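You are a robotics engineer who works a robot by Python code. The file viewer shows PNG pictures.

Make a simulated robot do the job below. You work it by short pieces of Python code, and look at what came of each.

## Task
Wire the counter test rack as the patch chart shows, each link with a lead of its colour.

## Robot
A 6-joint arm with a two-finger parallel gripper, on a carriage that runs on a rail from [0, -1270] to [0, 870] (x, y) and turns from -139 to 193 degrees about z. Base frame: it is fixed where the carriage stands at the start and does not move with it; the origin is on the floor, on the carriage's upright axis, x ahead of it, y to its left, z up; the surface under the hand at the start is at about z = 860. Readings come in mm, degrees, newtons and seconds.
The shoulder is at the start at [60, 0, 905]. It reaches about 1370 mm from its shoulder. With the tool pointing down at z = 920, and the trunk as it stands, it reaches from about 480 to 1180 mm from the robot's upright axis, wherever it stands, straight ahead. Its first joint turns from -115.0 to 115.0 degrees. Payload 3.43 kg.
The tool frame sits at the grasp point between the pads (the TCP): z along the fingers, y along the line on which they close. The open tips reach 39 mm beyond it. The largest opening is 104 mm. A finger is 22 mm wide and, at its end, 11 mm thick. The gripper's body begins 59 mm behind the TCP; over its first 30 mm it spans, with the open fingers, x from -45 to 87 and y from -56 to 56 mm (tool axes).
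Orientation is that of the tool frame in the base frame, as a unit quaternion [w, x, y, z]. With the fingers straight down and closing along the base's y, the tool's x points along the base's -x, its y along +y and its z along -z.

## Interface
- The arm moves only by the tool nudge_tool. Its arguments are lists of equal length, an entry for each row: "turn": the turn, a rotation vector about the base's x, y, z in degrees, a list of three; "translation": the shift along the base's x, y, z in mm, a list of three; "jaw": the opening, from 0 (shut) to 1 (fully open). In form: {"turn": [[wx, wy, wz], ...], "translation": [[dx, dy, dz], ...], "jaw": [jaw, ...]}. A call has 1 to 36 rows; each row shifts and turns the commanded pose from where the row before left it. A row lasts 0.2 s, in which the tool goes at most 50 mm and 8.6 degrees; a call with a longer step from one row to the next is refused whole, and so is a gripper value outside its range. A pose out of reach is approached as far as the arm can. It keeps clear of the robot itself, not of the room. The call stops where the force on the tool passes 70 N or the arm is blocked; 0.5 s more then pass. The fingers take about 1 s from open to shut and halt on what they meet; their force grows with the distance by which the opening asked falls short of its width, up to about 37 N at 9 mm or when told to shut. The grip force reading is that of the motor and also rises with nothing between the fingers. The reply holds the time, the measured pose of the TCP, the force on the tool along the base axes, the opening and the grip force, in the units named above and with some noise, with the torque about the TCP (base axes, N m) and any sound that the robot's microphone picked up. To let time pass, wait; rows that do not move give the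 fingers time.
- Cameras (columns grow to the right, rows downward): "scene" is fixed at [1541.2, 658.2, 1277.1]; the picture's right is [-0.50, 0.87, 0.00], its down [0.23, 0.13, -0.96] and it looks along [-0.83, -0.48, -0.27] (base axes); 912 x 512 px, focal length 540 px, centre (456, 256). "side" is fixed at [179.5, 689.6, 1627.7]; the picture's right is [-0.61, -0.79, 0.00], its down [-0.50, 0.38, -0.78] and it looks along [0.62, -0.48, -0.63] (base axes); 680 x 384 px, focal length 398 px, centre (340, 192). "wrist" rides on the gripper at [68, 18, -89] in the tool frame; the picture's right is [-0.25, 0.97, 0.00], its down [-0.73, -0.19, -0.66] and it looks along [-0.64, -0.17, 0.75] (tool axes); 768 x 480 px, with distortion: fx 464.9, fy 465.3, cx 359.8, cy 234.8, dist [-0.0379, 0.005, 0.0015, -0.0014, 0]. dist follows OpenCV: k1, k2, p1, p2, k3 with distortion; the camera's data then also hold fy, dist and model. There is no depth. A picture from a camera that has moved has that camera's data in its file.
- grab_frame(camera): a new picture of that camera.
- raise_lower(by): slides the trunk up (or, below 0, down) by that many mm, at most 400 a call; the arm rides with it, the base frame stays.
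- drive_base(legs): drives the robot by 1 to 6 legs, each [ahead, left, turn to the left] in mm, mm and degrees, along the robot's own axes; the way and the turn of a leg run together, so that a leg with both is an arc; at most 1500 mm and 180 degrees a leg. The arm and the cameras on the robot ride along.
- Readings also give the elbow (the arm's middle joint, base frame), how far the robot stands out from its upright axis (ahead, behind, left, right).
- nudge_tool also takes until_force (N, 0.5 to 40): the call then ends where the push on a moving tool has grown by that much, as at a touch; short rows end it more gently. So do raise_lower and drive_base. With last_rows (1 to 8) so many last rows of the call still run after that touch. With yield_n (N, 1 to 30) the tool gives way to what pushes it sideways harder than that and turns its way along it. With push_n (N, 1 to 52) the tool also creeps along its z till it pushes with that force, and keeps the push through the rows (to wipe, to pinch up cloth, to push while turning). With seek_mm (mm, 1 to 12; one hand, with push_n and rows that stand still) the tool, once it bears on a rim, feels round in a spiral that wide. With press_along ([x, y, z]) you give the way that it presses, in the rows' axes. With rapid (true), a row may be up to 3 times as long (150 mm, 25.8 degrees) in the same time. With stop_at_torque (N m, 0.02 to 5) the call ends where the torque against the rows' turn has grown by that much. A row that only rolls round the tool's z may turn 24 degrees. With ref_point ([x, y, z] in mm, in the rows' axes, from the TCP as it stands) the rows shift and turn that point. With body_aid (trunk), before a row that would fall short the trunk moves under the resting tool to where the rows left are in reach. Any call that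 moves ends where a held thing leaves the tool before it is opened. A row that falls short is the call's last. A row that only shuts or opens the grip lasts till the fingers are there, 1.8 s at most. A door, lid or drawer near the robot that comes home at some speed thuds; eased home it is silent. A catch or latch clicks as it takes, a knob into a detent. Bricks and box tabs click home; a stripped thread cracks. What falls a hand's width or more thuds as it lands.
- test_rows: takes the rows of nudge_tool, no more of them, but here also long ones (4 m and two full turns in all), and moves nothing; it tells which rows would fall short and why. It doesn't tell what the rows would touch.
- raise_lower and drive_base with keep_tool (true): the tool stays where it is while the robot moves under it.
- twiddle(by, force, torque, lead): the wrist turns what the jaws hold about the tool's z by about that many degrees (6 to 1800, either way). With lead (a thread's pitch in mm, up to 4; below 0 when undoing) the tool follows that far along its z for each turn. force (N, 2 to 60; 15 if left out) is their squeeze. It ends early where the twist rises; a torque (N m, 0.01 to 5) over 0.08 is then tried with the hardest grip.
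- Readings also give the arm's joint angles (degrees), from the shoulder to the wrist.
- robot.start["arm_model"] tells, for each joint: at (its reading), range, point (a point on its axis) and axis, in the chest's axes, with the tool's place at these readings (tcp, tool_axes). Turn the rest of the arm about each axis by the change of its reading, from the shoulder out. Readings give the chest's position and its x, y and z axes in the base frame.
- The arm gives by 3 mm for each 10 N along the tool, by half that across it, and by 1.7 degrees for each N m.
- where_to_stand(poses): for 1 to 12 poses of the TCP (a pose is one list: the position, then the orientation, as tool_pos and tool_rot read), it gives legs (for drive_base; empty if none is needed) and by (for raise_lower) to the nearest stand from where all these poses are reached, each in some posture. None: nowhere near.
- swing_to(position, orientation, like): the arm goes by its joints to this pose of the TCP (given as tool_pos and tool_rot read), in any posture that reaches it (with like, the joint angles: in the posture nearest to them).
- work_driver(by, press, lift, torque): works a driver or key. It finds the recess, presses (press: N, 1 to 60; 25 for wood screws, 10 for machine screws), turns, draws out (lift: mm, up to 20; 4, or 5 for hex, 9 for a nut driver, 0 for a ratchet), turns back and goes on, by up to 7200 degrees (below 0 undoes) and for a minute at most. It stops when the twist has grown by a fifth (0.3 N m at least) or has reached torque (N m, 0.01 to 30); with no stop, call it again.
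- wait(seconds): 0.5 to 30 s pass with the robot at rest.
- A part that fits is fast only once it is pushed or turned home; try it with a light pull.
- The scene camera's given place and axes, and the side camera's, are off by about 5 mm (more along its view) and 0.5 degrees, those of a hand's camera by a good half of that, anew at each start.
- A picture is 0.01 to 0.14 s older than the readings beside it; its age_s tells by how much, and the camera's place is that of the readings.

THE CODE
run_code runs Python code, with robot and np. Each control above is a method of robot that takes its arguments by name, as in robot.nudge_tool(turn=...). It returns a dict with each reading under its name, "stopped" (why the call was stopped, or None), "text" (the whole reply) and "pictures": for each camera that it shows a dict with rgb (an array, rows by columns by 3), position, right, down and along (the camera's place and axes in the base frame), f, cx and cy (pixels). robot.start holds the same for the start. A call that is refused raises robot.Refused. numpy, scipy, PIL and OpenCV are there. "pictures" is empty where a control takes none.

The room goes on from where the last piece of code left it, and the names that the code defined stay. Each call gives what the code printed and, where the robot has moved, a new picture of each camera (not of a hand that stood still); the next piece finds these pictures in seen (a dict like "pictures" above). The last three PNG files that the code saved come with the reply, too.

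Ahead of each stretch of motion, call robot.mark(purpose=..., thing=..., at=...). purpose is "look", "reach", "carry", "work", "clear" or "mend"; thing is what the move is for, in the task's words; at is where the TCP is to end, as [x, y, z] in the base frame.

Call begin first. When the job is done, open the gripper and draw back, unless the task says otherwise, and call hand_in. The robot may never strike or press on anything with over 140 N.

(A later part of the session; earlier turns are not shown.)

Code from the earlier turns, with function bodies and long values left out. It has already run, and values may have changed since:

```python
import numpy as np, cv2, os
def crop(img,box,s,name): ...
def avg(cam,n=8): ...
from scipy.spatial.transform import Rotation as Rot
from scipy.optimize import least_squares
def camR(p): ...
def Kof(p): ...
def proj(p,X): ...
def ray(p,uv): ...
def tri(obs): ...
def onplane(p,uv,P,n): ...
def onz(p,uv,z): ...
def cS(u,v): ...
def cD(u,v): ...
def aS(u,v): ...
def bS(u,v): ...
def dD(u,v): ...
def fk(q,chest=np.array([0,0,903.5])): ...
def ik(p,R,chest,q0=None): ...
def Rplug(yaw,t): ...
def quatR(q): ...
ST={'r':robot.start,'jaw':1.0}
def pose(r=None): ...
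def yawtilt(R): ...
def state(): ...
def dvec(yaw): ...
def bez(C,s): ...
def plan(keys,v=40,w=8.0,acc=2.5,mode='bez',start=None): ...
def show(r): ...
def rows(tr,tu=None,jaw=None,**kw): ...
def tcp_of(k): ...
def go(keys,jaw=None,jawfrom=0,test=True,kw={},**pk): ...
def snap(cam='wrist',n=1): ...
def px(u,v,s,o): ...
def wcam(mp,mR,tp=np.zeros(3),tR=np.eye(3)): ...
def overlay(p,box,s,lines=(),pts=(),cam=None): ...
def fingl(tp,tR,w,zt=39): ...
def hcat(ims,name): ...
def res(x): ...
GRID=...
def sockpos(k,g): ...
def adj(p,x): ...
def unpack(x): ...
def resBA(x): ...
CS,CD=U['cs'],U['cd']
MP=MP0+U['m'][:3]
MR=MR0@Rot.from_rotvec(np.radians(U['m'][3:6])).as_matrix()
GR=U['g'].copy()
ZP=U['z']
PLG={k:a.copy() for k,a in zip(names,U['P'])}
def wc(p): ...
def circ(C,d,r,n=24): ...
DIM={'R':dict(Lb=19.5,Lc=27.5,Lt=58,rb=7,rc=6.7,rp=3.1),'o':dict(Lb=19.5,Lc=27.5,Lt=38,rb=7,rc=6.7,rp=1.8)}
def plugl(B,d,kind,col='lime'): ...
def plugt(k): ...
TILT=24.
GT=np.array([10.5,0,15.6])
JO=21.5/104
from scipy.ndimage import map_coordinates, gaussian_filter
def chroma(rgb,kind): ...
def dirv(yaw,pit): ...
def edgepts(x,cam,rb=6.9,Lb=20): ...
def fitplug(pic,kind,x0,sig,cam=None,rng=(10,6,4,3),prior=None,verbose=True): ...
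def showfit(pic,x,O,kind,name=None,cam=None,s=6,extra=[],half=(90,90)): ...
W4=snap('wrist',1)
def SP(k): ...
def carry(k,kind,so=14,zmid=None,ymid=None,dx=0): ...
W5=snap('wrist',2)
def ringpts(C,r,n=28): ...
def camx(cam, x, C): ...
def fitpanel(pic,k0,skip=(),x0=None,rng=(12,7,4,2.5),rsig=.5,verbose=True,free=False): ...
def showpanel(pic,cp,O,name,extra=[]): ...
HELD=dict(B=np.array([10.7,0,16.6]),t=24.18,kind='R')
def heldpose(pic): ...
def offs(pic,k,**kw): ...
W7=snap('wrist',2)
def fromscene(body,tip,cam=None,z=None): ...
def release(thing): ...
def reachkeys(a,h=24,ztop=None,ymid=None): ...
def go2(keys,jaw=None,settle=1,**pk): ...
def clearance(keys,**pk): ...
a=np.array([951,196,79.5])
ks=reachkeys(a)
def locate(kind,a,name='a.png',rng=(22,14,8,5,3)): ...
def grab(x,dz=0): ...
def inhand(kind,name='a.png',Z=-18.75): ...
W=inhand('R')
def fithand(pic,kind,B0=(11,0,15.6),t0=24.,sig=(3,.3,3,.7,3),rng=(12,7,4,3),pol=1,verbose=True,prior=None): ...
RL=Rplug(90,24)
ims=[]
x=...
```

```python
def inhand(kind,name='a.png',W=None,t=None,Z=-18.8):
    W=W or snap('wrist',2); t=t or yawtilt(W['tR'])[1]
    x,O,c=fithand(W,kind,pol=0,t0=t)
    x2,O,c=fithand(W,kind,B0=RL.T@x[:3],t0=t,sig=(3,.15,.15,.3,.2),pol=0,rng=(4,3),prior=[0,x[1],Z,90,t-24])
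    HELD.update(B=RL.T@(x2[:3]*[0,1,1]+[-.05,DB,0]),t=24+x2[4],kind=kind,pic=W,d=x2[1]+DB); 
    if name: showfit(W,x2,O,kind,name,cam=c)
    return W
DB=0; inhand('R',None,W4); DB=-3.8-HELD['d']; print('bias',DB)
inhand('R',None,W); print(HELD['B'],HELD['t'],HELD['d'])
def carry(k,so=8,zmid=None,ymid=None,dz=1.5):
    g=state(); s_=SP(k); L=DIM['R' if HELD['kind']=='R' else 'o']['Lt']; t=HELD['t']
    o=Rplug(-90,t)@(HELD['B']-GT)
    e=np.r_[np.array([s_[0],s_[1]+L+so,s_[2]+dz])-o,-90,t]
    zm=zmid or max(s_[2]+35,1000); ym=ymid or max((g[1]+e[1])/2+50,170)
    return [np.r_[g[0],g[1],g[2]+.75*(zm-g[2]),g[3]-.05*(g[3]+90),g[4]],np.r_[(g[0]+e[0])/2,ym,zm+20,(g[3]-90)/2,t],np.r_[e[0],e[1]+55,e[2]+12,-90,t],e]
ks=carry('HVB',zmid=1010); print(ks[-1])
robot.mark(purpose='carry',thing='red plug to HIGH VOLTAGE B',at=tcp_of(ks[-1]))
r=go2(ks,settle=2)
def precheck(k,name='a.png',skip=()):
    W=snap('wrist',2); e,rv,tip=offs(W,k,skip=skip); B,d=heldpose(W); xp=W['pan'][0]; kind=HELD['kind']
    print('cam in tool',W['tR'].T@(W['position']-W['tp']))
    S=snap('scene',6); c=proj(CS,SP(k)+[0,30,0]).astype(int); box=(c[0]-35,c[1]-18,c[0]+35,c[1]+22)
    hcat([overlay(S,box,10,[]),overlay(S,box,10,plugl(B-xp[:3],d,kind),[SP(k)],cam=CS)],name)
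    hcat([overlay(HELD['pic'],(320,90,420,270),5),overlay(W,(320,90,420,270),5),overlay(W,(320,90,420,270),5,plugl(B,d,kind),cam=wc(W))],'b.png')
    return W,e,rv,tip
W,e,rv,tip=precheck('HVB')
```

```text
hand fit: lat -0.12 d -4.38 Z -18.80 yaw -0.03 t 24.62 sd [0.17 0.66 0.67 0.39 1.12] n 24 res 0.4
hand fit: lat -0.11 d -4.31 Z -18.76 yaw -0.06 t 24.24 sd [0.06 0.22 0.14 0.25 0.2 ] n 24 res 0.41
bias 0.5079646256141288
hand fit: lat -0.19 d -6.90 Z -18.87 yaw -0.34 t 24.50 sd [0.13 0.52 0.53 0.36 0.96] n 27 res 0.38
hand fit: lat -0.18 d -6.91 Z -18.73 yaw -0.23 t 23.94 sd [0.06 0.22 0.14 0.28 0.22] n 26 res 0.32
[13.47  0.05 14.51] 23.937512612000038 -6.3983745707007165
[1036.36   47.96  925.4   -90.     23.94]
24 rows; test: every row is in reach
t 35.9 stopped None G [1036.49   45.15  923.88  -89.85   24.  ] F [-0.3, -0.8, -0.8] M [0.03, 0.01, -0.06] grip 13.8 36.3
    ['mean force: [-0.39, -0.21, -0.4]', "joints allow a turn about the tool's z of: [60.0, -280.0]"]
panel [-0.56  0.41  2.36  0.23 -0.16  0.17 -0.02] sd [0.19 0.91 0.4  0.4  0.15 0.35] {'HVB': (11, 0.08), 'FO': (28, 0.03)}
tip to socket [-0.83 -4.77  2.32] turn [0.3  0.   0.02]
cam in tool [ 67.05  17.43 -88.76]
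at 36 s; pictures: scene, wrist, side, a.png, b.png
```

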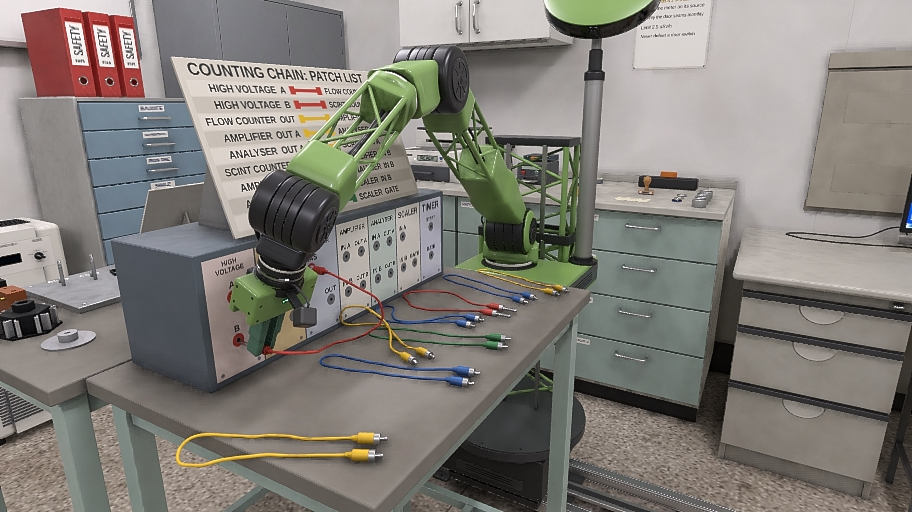

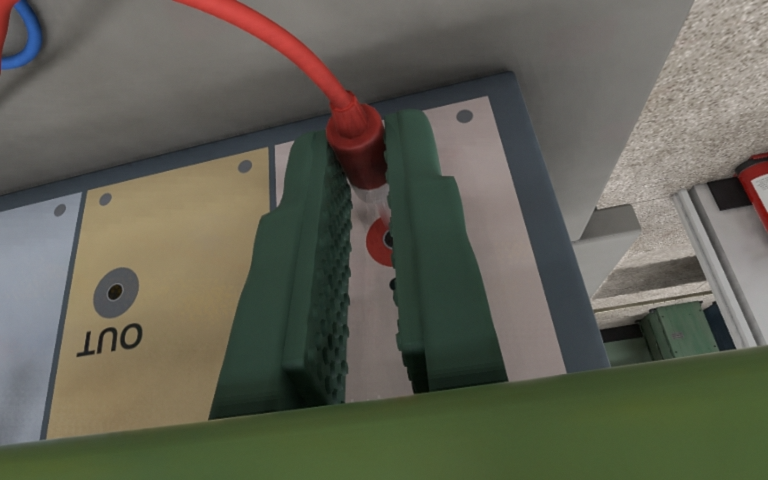

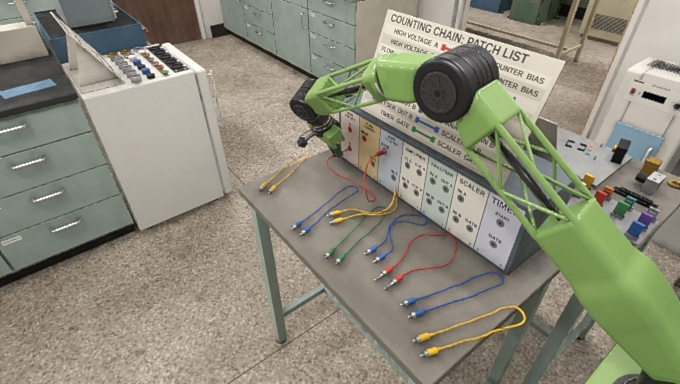

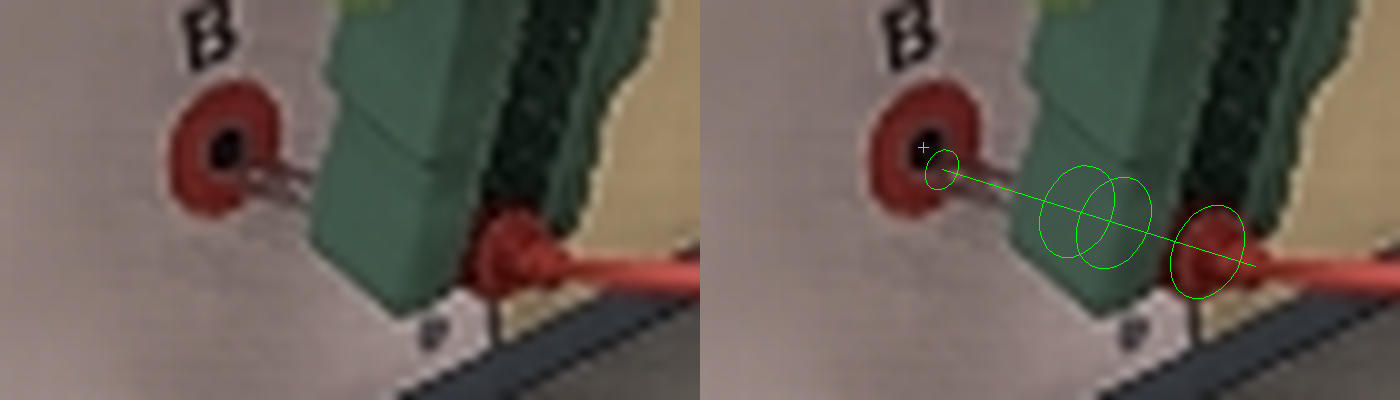

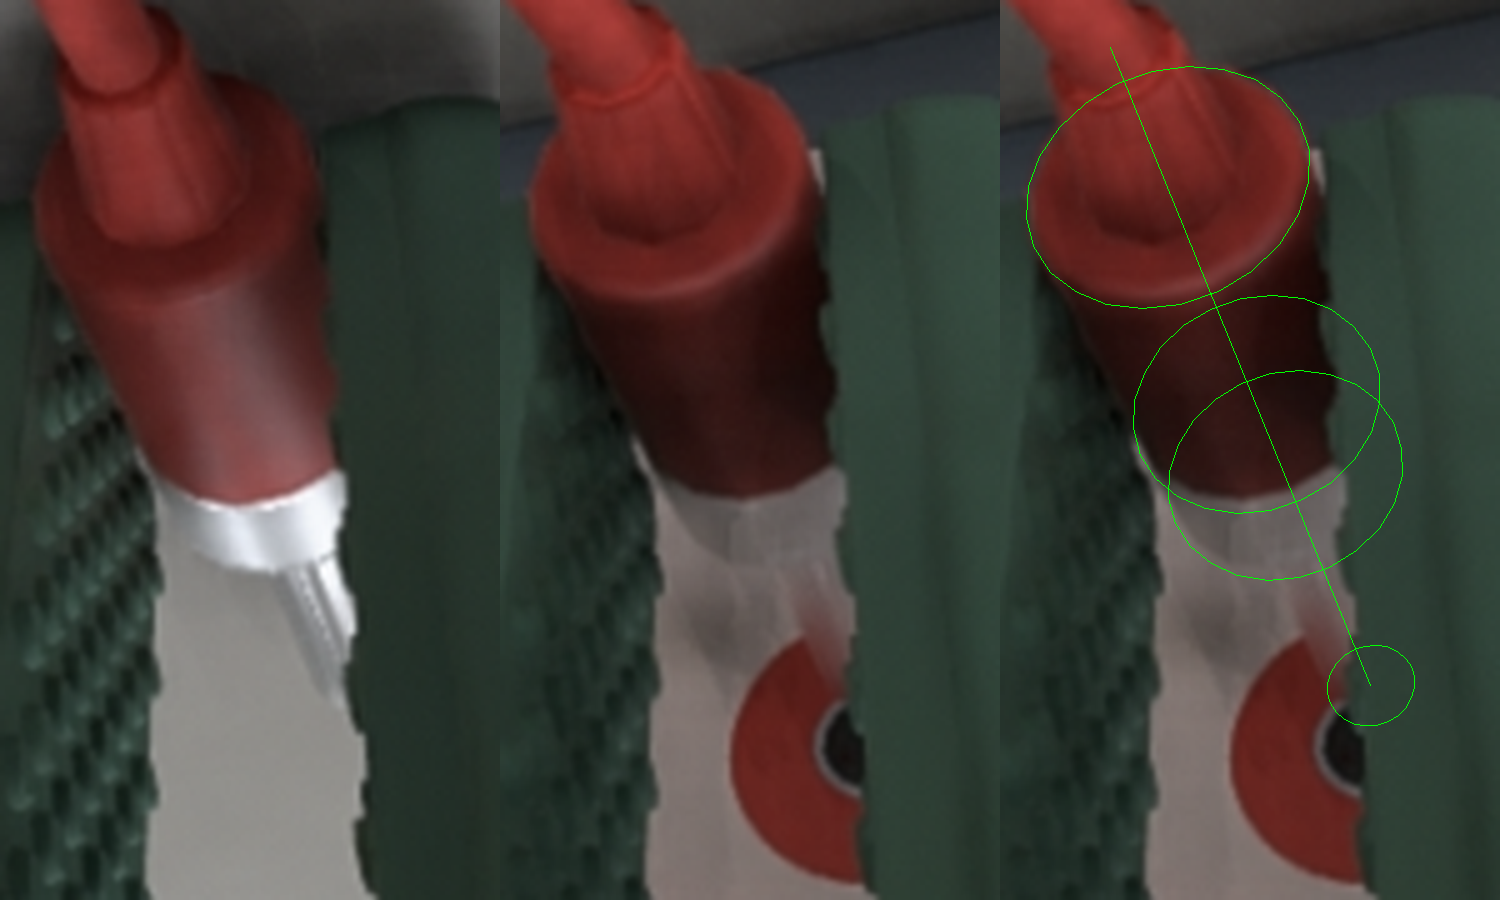

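```python
cp5=W5['pan'][1]
for uv in[(785,60),(883,34),(527,129),(441,153),(217,217),(142,238)]:
    u=px(*uv,2,(0,0)); g_=W5['rgb'][...,1]; y0,x0=int(round(u[1])),int(round(u[0])); sub=g_[y0-9:y0+10,x0-9:x0+10]; bg=np.median(np.r_[sub[0],sub[-1],sub[:,0],sub[:,-1]]); fg=sub[8:11,8:11].mean()
    wgt=np.clip((bg-sub)/(bg-fg),0,1); wgt[wgt<.25]=0; yy,xx=np.mgrid[y0-9:y0+10,x0-9:x0+10]; wgt*=((yy-u[1])**2+(xx-u[0])**2<8.5**2); c=np.array([(wgt*xx).sum(),(wgt*yy).sum()])/wgt.sum()
    P=onplane(cp5,c,[0,GR[1],0],[0,1,0]); m=round((GR[0]-P[0])/GR[4])
    A=np.linalg.norm(np.cross(onplane(cp5,c+[1,0],P,[0,1,0])-P,onplane(cp5,c+[0,1],P,[0,1,0])-P))*wgt.sum()
    print(m,(P[0]-(GR[0]-m*GR[4])).round(2),(P[2]-GR[2]).round(2),'r',np.sqrt(A/np.pi).round(2))
```

```text
2 34.02 -45.91 r 3.17
1 -33.96 -45.9 r 3.15
2 -35.1 -46.14 r 3.72
3 34.11 -45.85 r 3.06
3 -33.91 -45.98 r 3.09
4 33.97 -46.03 r 3.07
at 36 s; pictures: none, as the robot has not moved
```

```python
FEAT={k:(SP(k),10.55,28) for k in GRID}
for m in range(7):
    for sg in(-1,1): FEAT['s%d%s'%(m,'+-'[sg<0])]=(np.array([GR[0]-m*GR[4]+sg*34.0,GR[1],GR[2]-45.95]),3.08,14)
def fitpanel(pic,k0,skip=(),x0=None,rng=(14,8,4,2.5),rsig=.4,verbose=True):
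    cam0=wc(pic); C=SP(k0); rgb=np.asarray(pic['rgb'],float); gi=gaussian_filter(rgb[...,1],.5)
    dark=(rgb[...,1]>rgb[...,0]*1.25)&(rgb[...,1]>rgb[...,2]*1.08)
    blu=(rgb[...,2]>rgb[...,0]*1.6); yel=(rgb[...,0]>rgb[...,2]*2.3)&(rgb[...,1]>rgb[...,2]*1.9); red=rgb[...,0]>rgb[...,1]*1.7
    dil=lambda m:cv2.dilate(m.astype(np.uint8),np.ones((7,7)))>0
    bad0=dil(dark|blu|yel); bad1=dil(dark|blu|yel|red)
    x=np.zeros(6) if x0 is None else np.array(x0[:6],float)
    for Rg in rng:
        cam=camx(cam0,x,C); A=[];O=[];Nn=[];K=[]
        for k,(Ck,rk,nk) in FEAT.items():
            if k in skip: continue
            cc=(Ck-cam['position'])@camR(cam).T
            if cc[2]<50 or abs(cc[0]/cc[2])>1.0: continue
            P,N=ringpts(Ck,rk,nk); bad=bad0 if k in('HVA','HVB','FB','SB') else bad1
            uv=proj(cam,P); tg=np.cross(N,[0,1,0]); t2=proj(cam,P+.2*tg)-uv; n=np.c_[t2[:,1],-t2[:,0]]; n/=np.linalg.norm(n,axis=1)[:,None]; n*=np.sign(np.sum(n*(proj(cam,P+.2*N)-uv),1))[:,None]
            ss=np.arange(-Rg,Rg+.01,.125); Q=uv[:,None]+ss[None,:,None]*n[:,None]
            sm=lambda I,o:map_coordinates(I,[Q[...,1]+o*n[:,None,1],Q[...,0]+o*n[:,None,0]],order=1,mode='nearest')
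            g=(sm(gi,1)-sm(gi,-1))*(1-.3*(ss/Rg)**2); i=g.argmax(1); gm=g.max(1); o=uv+ss[i][:,None]*n
            ok=(gm>9)&(i>0)&(i<len(ss)-1)&(o[:,0]>3)&(o[:,0]<764)&(o[:,1]>3)&(o[:,1]<470)
            oi=np.clip(o.round().astype(int),0,[767,479]); ok&=~bad[oi[:,1],oi[:,0]]
            if ok.sum()>=5: A.append(P[ok]);O.append(o[ok]);Nn.append(n[ok]);K+=[k]*ok.sum()
        A,O,Nn=map(np.concatenate,(A,O,Nn)); K=np.array(K)
        f=lambda y:np.r_[np.sum((proj(camx(cam0,y,C),A)-O)*Nn,1)/.4,y[:3]/5,y[3:6]/rsig]
        so=least_squares(f,x,loss='cauchy' if Rg<9 else 'soft_l1',f_scale=1.5); x=so.x
    sd=np.sqrt(np.diag(np.linalg.inv(so.jac.T@so.jac))); e=np.abs(so.fun[:-6])*.4
    if verbose: print('panel',x,'sd',sd[:3],' '.join('%s:%d/%.2f'%(k,(K==k).sum(),np.median(e[K==k])) for k in dict.fromkeys(K.tolist())))
    return x,camx(cam0,x,C),O
e,rv,tip=offs(W,'HVB')
_=fithand(W,'R',B0=HELD['B'],pol=0,sig=(3,.15,.15,.3,.2),prior=[0,-6.9,-18.8,90,0])
_=fithand(W5,'R',pol=0,sig=(3,.15,.15,.3,.2),prior=[0,-4.3,-18.8,90,0.2])
```

```text
panel [-0.62 -0.13  2.19  0.06 -0.1  -0.07] sd [0.05 0.14 0.09] HVB:11/0.09 FO:28/0.13 s0+:14/0.22 s1-:14/0.13 s1+:14/0.26 s2+:14/0.13
tip to socket [-0.89 -5.32  2.14] turn [ 0.12  0.   -0.22]
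hand fit: lat -0.07 d -7.36 Z -18.82 yaw 0.46 t 23.94 sd [0.06 0.21 0.13 0.33 0.2 ] n 26 res 0.39
hand fit: lat -0.06 d -4.28 Z -18.94 yaw 0.75 t 24.06 sd [0.07 0.29 0.19 0.35 0.24] n 25 res 0.36
at 36 s; pictures: none, as the robot has not moved
```

```python
def lineup(k,e,rv,tip,so=2.5,skip=()):
    D=e+[0,so,0]; rv=rv*(np.abs(rv)>.25)
    r=rows(np.outer([.5,.5,0,0],D),np.outer([.5,.5,0,0],rv),ref_point=(tip-pose()[0]).tolist())
    W=snap('wrist',2); e,rv,tip=offs(W,k,skip=skip); return W,e,rv,tip
def push(k,e,extra=5,F=16,skip=()):
    L=30 if HELD['kind']=='R' else 10; tot=-e[1]+L+extra
    tr=[[e[0],-.7,e[2]],[0,-1.5,0],[0,-2,0]]; rest=tot-4.2-3; n=int(np.ceil(rest/4)); tr+=[[0,-rest/n,0]]*n+[[0,-2,0],[0,-1,0]]
    r=rows(tr,until_force=F)
    W=snap('wrist',2); e,rv,tip=offs(W,k,skip=skip)
    hcat([overlay(HELD['pic'],(320,90,420,250),6),overlay(W,(320,90,420,250),6)],'b.png'); return W,e
robot.mark(purpose='work',thing='red plug into HIGH VOLTAGE B',at=(pose()[0]+e+[0,-30,0]).round(1).tolist())
W,e,rv,tip=lineup('HVB',e,rv,tip)
if np.hypot(e[0],e[2])<1.2: W,e=push('HVB',e)
```

```text
t 36.8 stopped None G [1034.49   41.65  925.28  -89.85   24.  ] F [0.1, 0.2, -0.4] M [-0.02, 0.02, 0.03] grip 13.8 37.4
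    ['mean force: [0.25, 0.07, 0.0]', "joints allow a turn about the tool's z of: [60.0, -280.0]"]
panel [-1.71 -0.03  1.2   0.09 -0.13 -0.09] sd [0.05 0.13 0.08] HVB:10/0.12 FO:28/0.11 s0+:14/0.12 s1-:14/0.19 s1+:14/0.14 s2+:14/0.13
tip to socket [ 0.02 -1.71 -0.24] turn [ 0.15  0.   -0.24]
t 39.6 stopped None G [1036.03   10.7   925.89  -89.74   23.83] F [-0.4, 9.3, 2.4] M [0.17, 0.01, -0.05] grip 13.8 37.5
    ["joints allow a turn about the tool's z of: [60.0, -280.0]", 'heard: snap']
panel [-0.33  0.68  1.34  0.08 -0.14  0.07] sd [0.06 0.11 0.08] HVB:5/0.17 FO:28/0.13 s0-:14/0.19 s0+:14/0.13 s1-:14/0.15 s1+:14/0.11
tip to socket [-0.25 29.94 -0.54] turn [-0.03  0.   -0.19]
at 40 s; pictures: scene, wrist, side, b.png
```

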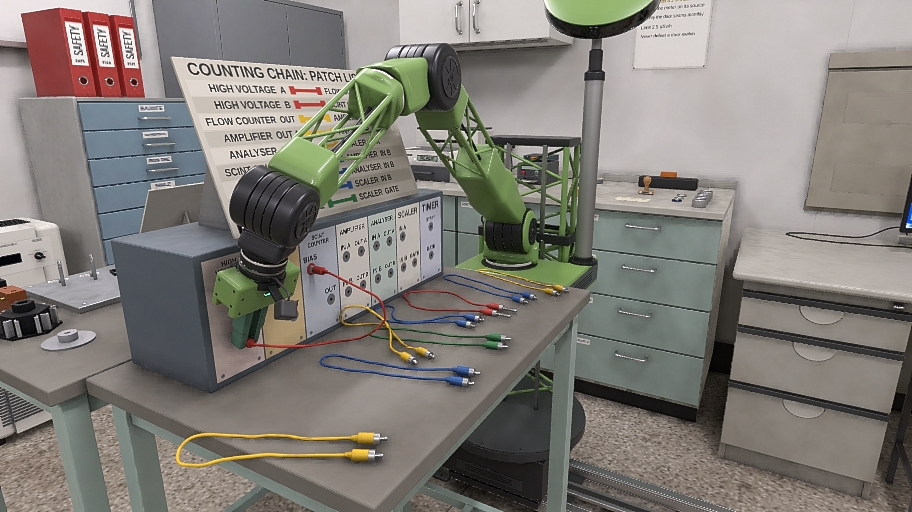

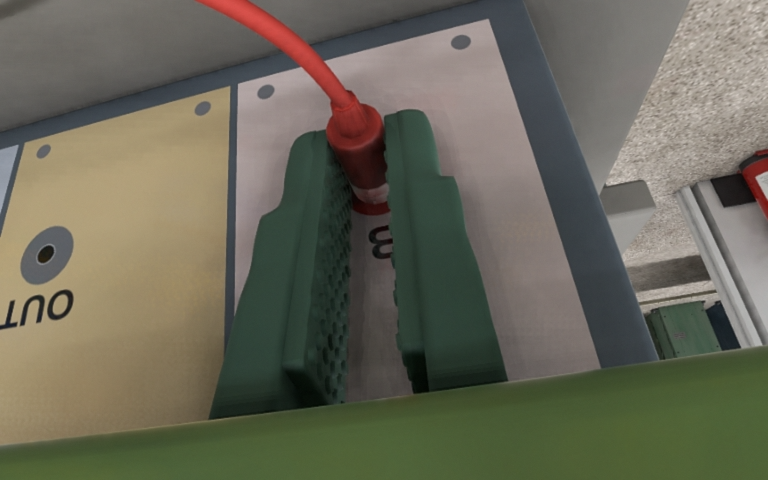

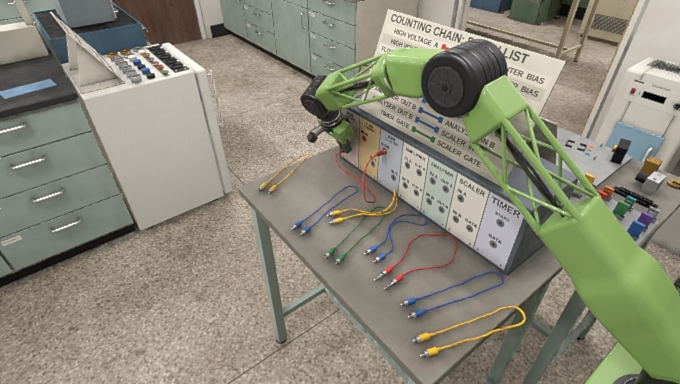

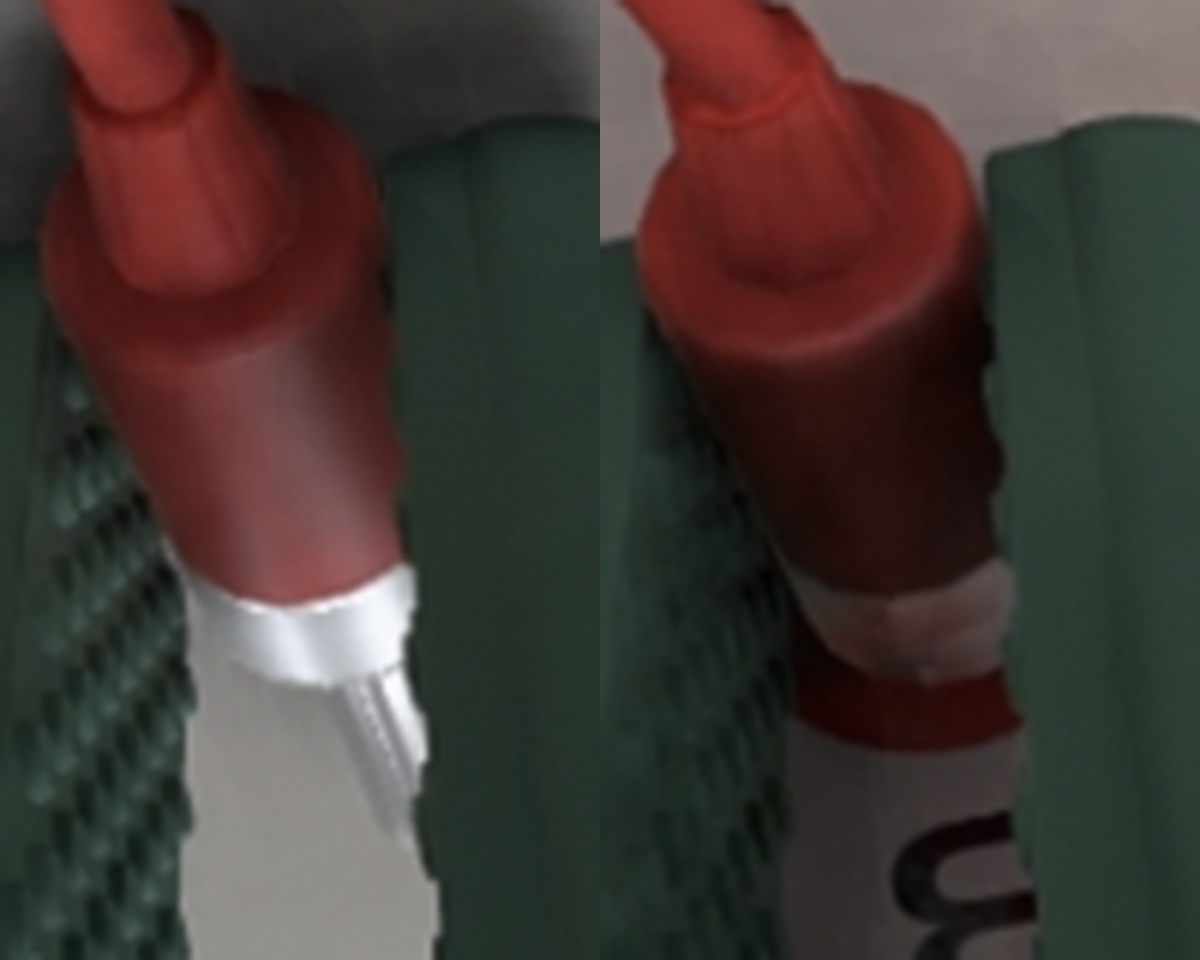

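```python
def release(thing):
    f=np.array(ST['r']['wrist_force']); b=min(max(f[1],0)*.36,7); up=max(f[1],0)*.1+f[2]*.25
    robot.mark(purpose='clear',thing=thing,at=(pose()[0]+[0,8,22]).round(1).tolist())
    return rows([[0,b*.7,up*.7],[0,b*.3,up*.3],[0,0,0]],jaw=[0,0,JO])
def reach(a,thing,**kw):
    ks=reachkeys(a,**kw); robot.mark(purpose='reach',thing=thing,at=tcp_of([a[0],a[1],ZP,a[2],TILT])); ST['cmd']=ks[-1]
    r=go2(ks); print('cmd',ks[-1]); return r
a=PLG['R2a'].copy()
release('red plug in HIGH VOLTAGE B')
reach(a,'first plug of the second red lead',ztop=1030)
W,x=locate('R',a); print(W['tR'].T@(W['position']-W['tp']))
```

```text
t 40.7 stopped None G [1036.91    8.5   927.39  -90.44   23.83] F [-0.3, 0.1, 0.6] M [0.03, -0.02, 0.01] grip 21.7 0.0
    ["joints allow a turn about the tool's z of: [60.0, -280.0]"]
27 rows; test: every row is in reach
t 46.6 stopped None G [614.68 191.54 891.66  93.83  24.26] F [0.0, -1.0, -0.1] M [0.01, 0.02, 0.0] grip 21.7 0.1
    ["joints allow a turn about the tool's z of: [300.0, -40.0]"]
cmd [614.83 188.84 889.85  93.28  24.  ]
fit [616.52 195.93 866.54  92.69   1.35] sd [0.06 0.42 0.37 0.26 0.34] n 52 of 52 med res 0.22
[ 69.06  18.78 -89.12]
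at 47 s; pictures: scene, wrist, side, a.png
```

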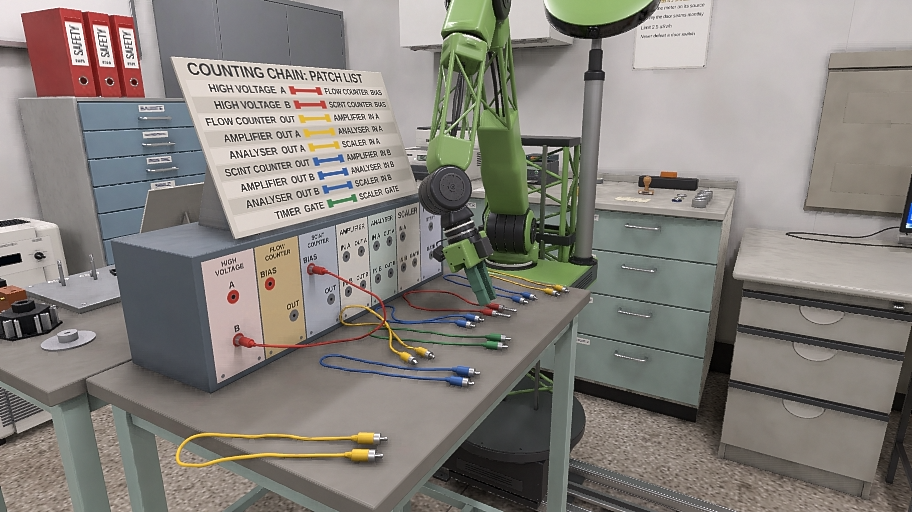

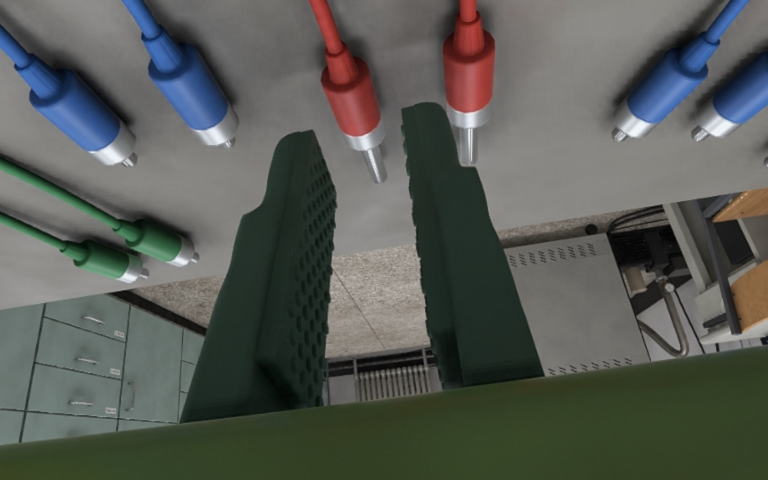

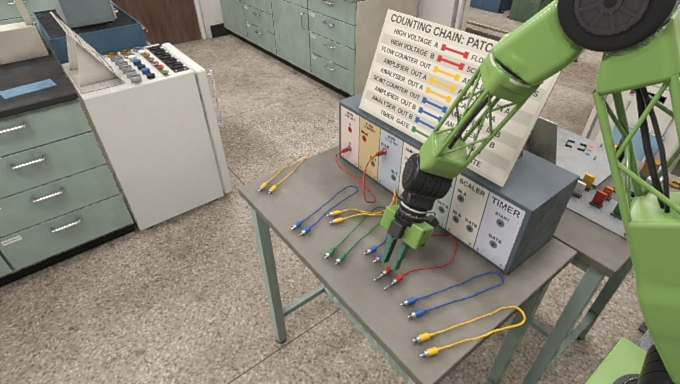

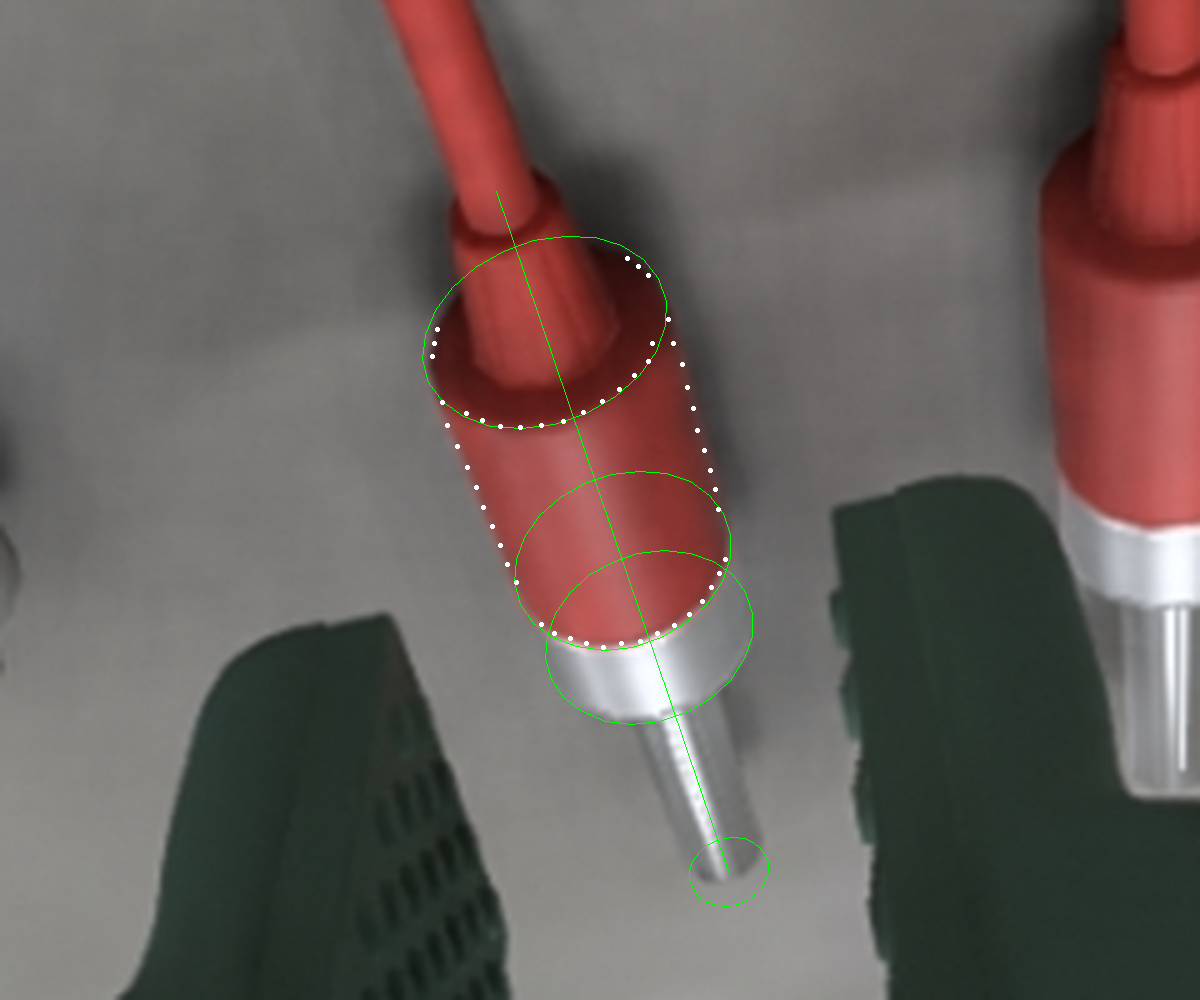

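```python
DB=0.2; inhand.__defaults__=('a.png',None,None,-19.05)
def grab(x,bias=-0.7):
    g=state(); tgt=np.r_[x[:3],x[3],TILT]; d=tgt[:3]-g[:3]; d[:2]+=bias*dvec(x[3])[:2]
    rv=np.degrees(Rot.from_matrix(Rplug(x[3],TILT)@pose()[1].T).as_rotvec())
    h=-d[2]-4.0; n=max(2,int(np.ceil(h/5)))
    w=np.array([2.,3,3,2,1,.5,.2,.1,0,0,0,0][:n]); w/=w.sum()
    tr=[[d[0]*k,d[1]*k,-h/n] for k in w]+[[0,0,-1.5]]*6; tu=[rv*k for k in w]+[np.zeros(3)]*6
    j=[ST['jaw']]*len(tr)+[0]*3; tr+=[[0,0,-.6],[0,0,-.7],[0,0,0]]; tu+=[np.zeros(3)]*3
    p,R=pose(); r=rows(tr,tu,j,until_force=2.5,last_rows=3,ref_point=(R@GT).tolist()); return r
r=grab(x); W=inhand('R'); print(HELD['B'],HELD['t'],HELD['d'])
```

```text
t 50.2 stopped None G [616.4  193.24 868.25  92.34  24.58] F [-0.2, -0.1, 2.8] M [0.06, 0.01, 0.0] grip 14.0 37.1
    ["joints allow a turn about the tool's z of: [300.0, -40.0]", 'a touch in row 8; it went on from row 12']
hand fit: lat -0.07 d -4.26 Z -17.91 yaw 0.03 t 23.81 sd [0.18 0.79 0.79 0.43 1.28] n 24 res 0.51
hand fit: lat 0.14 d -3.15 Z -18.85 yaw -0.13 t 24.66 sd [0.08 0.34 0.23 0.29 0.21] n 24 res 0.81
[10.36  0.05 16.01] 24.6610160910837 -2.9530878968891656
at 50 s; pictures: scene, wrist, side, a.png
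```

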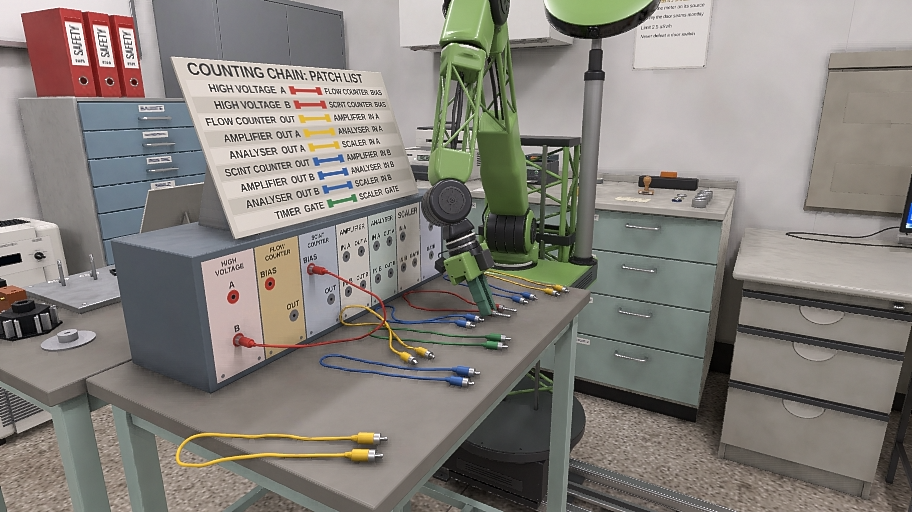

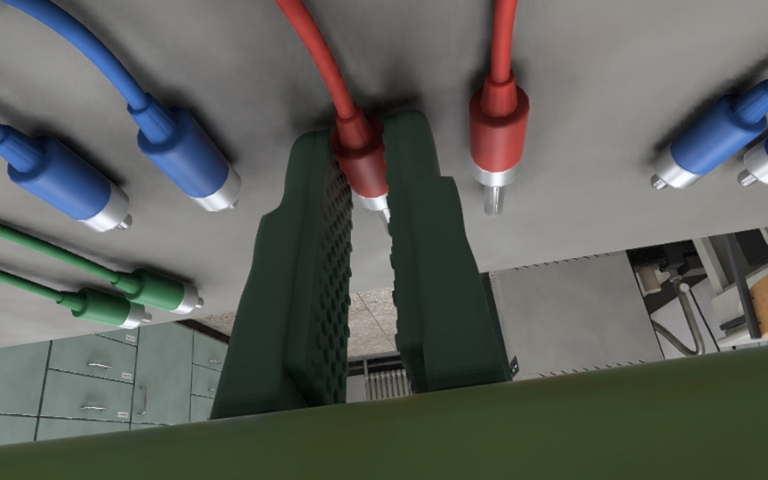

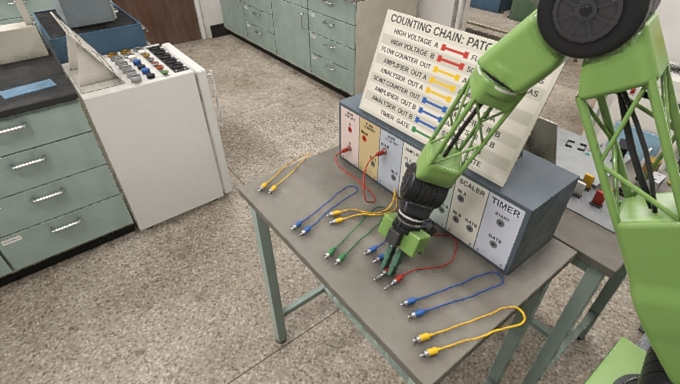

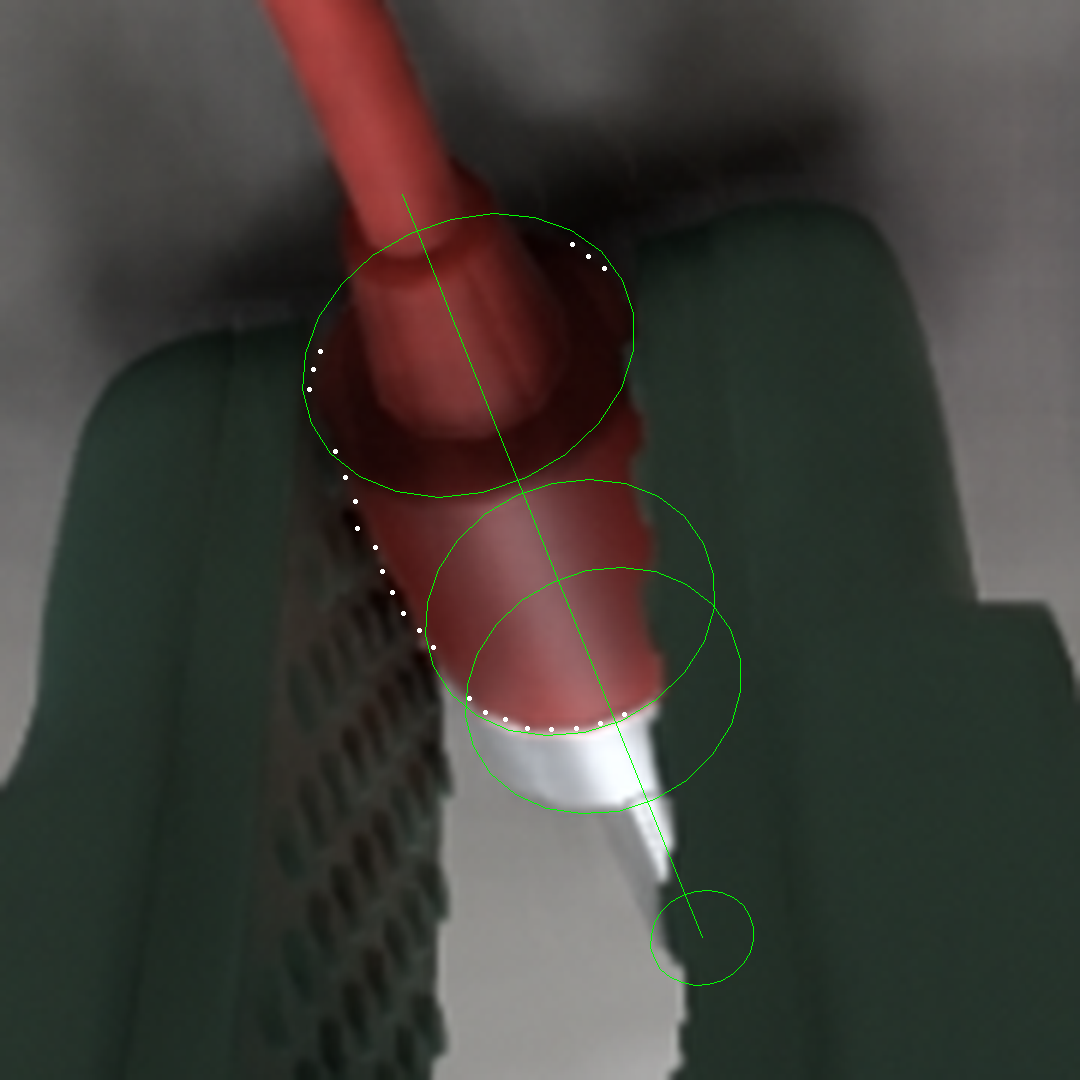

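```python
carry.__defaults__=(9,None,None,2.5)
def docarry(k,thing,skip=(),**kw):
    ks=carry(k,**kw); robot.mark(purpose='carry',thing=thing,at=tcp_of(ks[-1])); r=go2(ks,settle=2); print('cmd',ks[-1])
    return precheck(k,skip=skip)
W,e,rv,tip=docarry('FB','red plug to FLOW COUNTER BIAS',zmid=1040,ymid=200,skip=('SB','HVB'))
```

```text
26 rows; test: every row is in reach
t 55.9 stopped None G [966.82  50.89 993.37 -89.8   24.16] F [-0.2, -0.3, 0.4] M [0.0, 0.01, -0.02] grip 14.0 36.8
    ['mean force: [0.17, -0.23, -0.11]', "joints allow a turn about the tool's z of: [60.0, -280.0]"]
cmd [966.21  52.41 996.66 -90.    24.66]
panel [-0.12 -0.5   0.69  0.18 -0.02 -0.19] sd [0.04 0.08 0.05] HVA:28/0.01 FB:11/0.12 FO:28/0.13 SO:28/0.12 AIA:7/0.13 AIB:17/0.13 s0-:7/0.12 s1-:14/0.13 s1+:14/0.13 s2-:12/0.12 s2+:14/0.12 s3+:11/0.12
tip to socket [-0.93 -7.99  1.99] turn [-0.32  0.   -0.39]
cam in tool [ 68.78  17.46 -88.9 ]
at 56 s; pictures: scene, wrist, side, a.png, b.png
```

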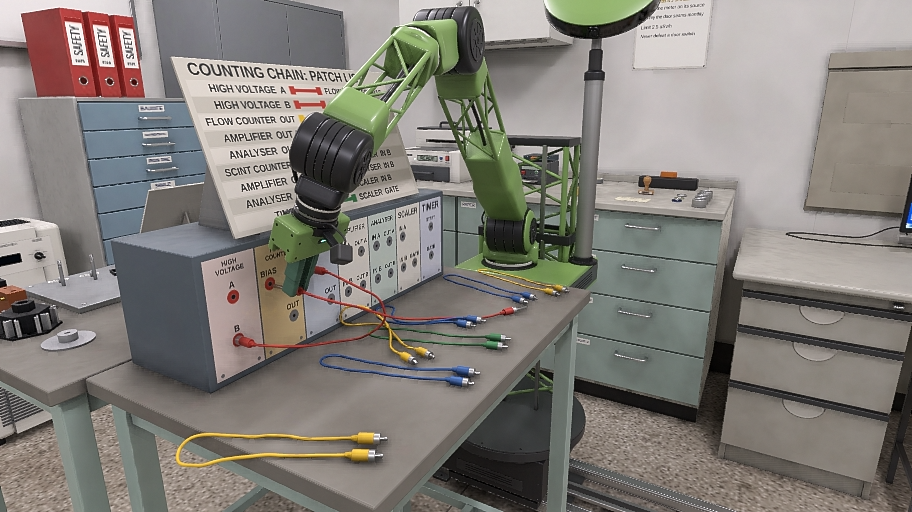

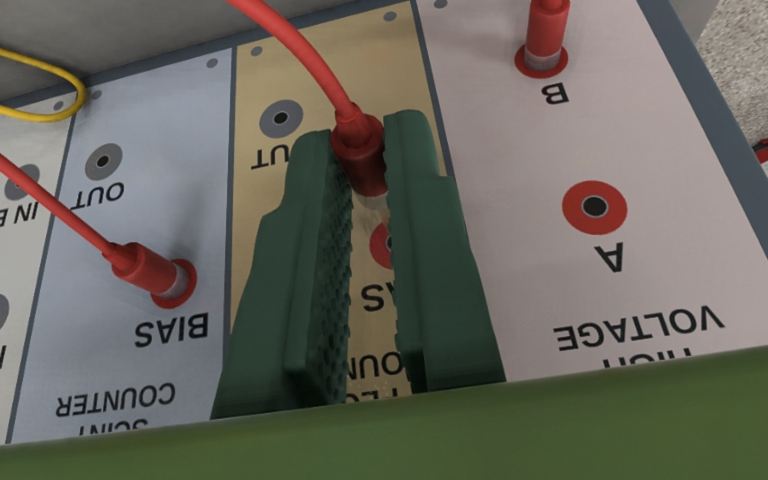

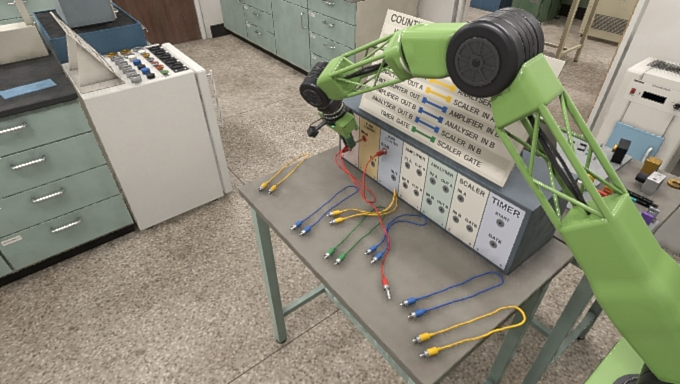

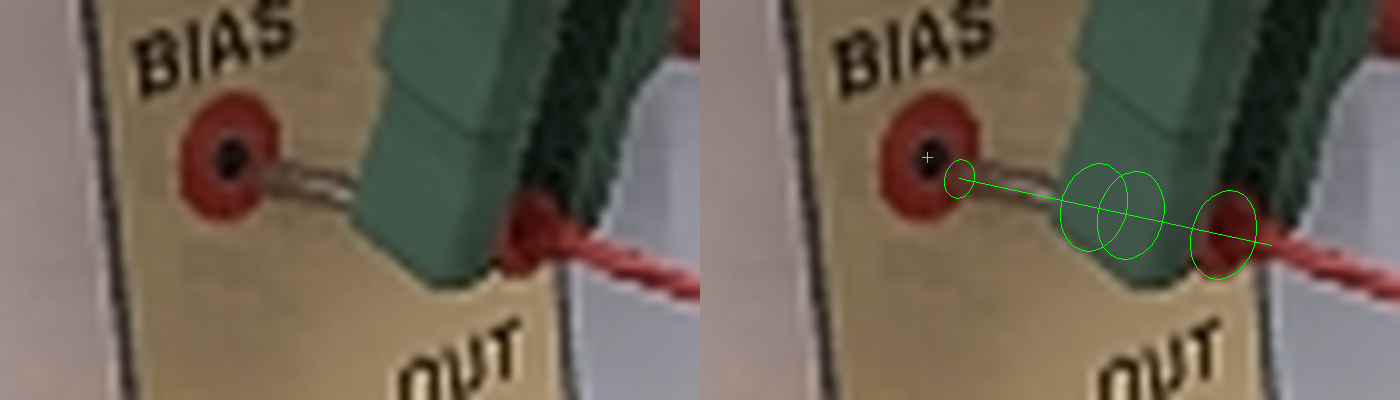

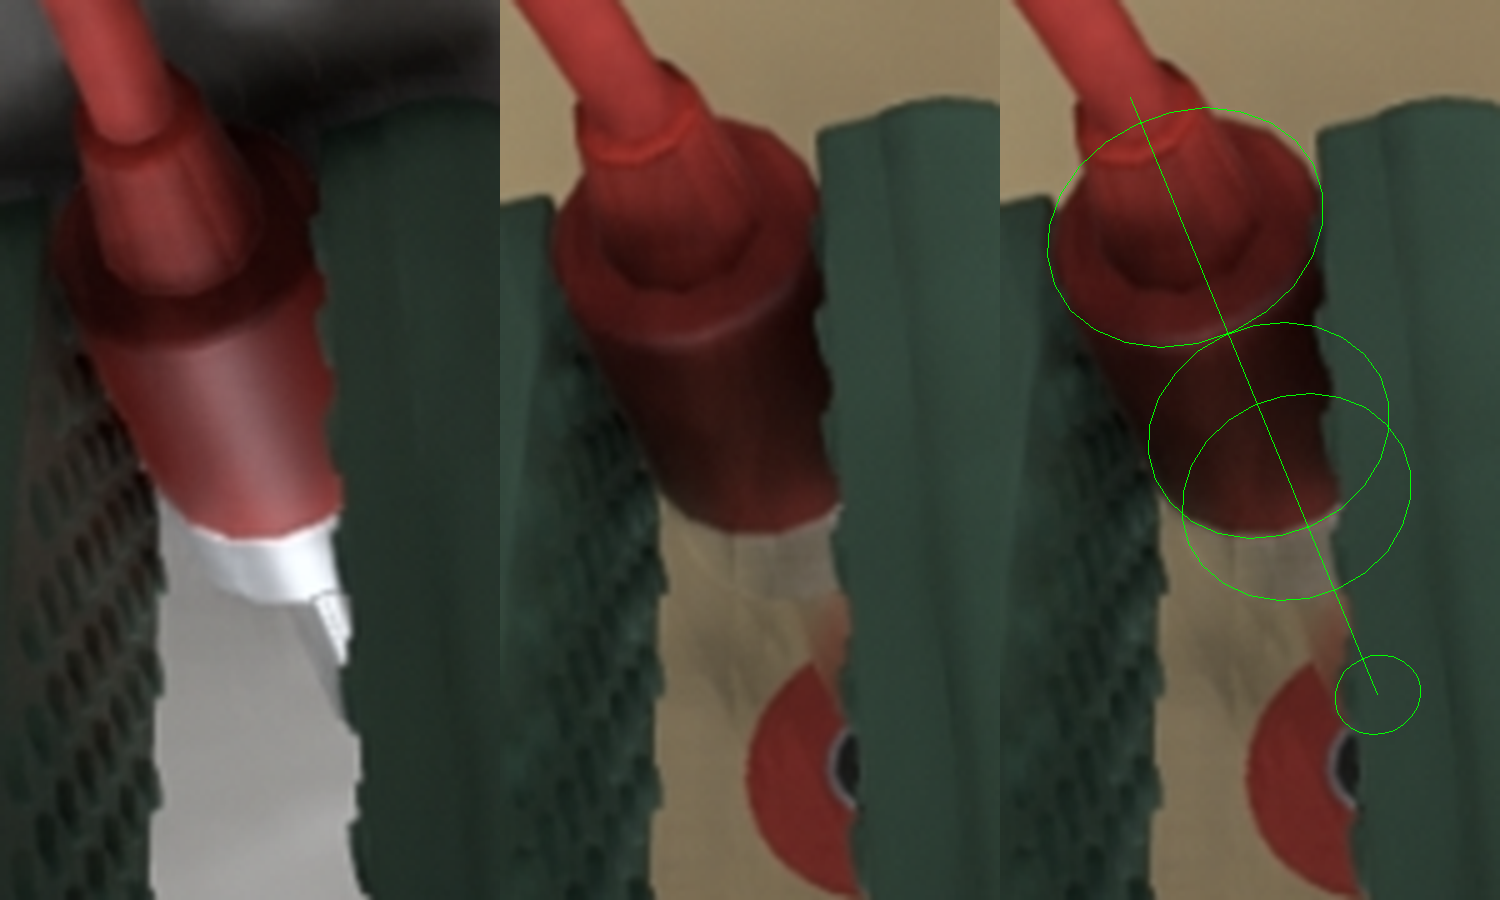

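```python
USED=['SB','HVB']
def push(k,e,extra=4.5,F=16,skip=()):
    L=30 if HELD['kind']=='R' else 10; tot=-e[1]+L+extra
    tr=[[e[0],-.7,e[2]],[0,-1.5,0],[0,-2,0]]; rest=tot-4.2-3; n=int(np.ceil(rest/4)); tr+=[[0,-rest/n,0]]*n+[[0,-2,0],[0,-1,0]]
    r=rows(tr,until_force=F); e0=e
    W=snap('wrist',2); e,rv,tip=offs(W,k,skip=skip); ST['over']=None if r['stopped'] else tot-(e[1]-e0[1]); print('overshoot',ST['over'])
    hcat([overlay(HELD['pic'],(320,90,420,250),6),overlay(W,(320,90,420,250),6)],'b.png'); return W,e
def release(thing):
    f=np.array(ST['r']['wrist_force']); b=min(max(f[1],0)*.4,7) if ST.get('over') is None else ST['over']; up=max(f[1],0)*.06+f[2]*.2
    robot.mark(purpose='clear',thing=thing,at=(pose()[0]+[0,8,22]).round(1).tolist())
    return rows([[0,b*.7,up*.7],[0,b*.3,up*.3],[0,0,0]],jaw=[0,0,JO])
def insert(k,thing,e,rv,tip,**kw):
    L=30 if HELD['kind']=='R' else 10
    robot.mark(purpose='work',thing=thing,at=(pose()[0]+e+[0,-L,0]).round(1).tolist())
    W,e,rv,tip=lineup(k,e,rv,tip,so=3,skip=USED)
    if np.hypot(e[0],e[2])<1.3: W,e=push(k,e,skip=USED+[k],**kw)
    else: print('NOT CENTRED')
    return W,e,rv,tip
def look(box=(230,240,580,420),dbox=(280,130,520,330),n=6):
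    S=snap('scene',n); D=snap('side',n); overlay(S,box,4).save('c.png'); overlay(D,dbox,5).save('d.png'); return S,D
W,e,rv,tip=insert('FB','red plug into FLOW COUNTER BIAS',e,rv,tip)
S,D=look()
```

```text
t 57.5 stopped None G [964.29  49.37 996.46 -90.1   24.24] F [-0.1, -0.3, 0.1] M [-0.02, 0.0, 0.0] grip 14.0 36.8
    ['mean force: [-0.29, 0.06, -0.53]', "joints allow a turn about the tool's z of: [60.0, -280.0]"]
panel [-1.08  1.87  0.83  0.08 -0.16 -0.03] sd [0.04 0.08 0.05] HVA:28/0.12 FB:8/0.06 FO:28/0.25 SO:28/0.13 AIA:7/0.13 AIB:18/0.13 s1-:14/0.13 s1+:8/0.13 s2-:12/0.13 s2+:14/0.12 s3+:9/0.12
tip to socket [ 0.94 -4.1  -1.04] turn [-0.34  0.    0.07]
NOT CENTRED
at 58 s; pictures: scene, wrist, side, c.png, d.png
```

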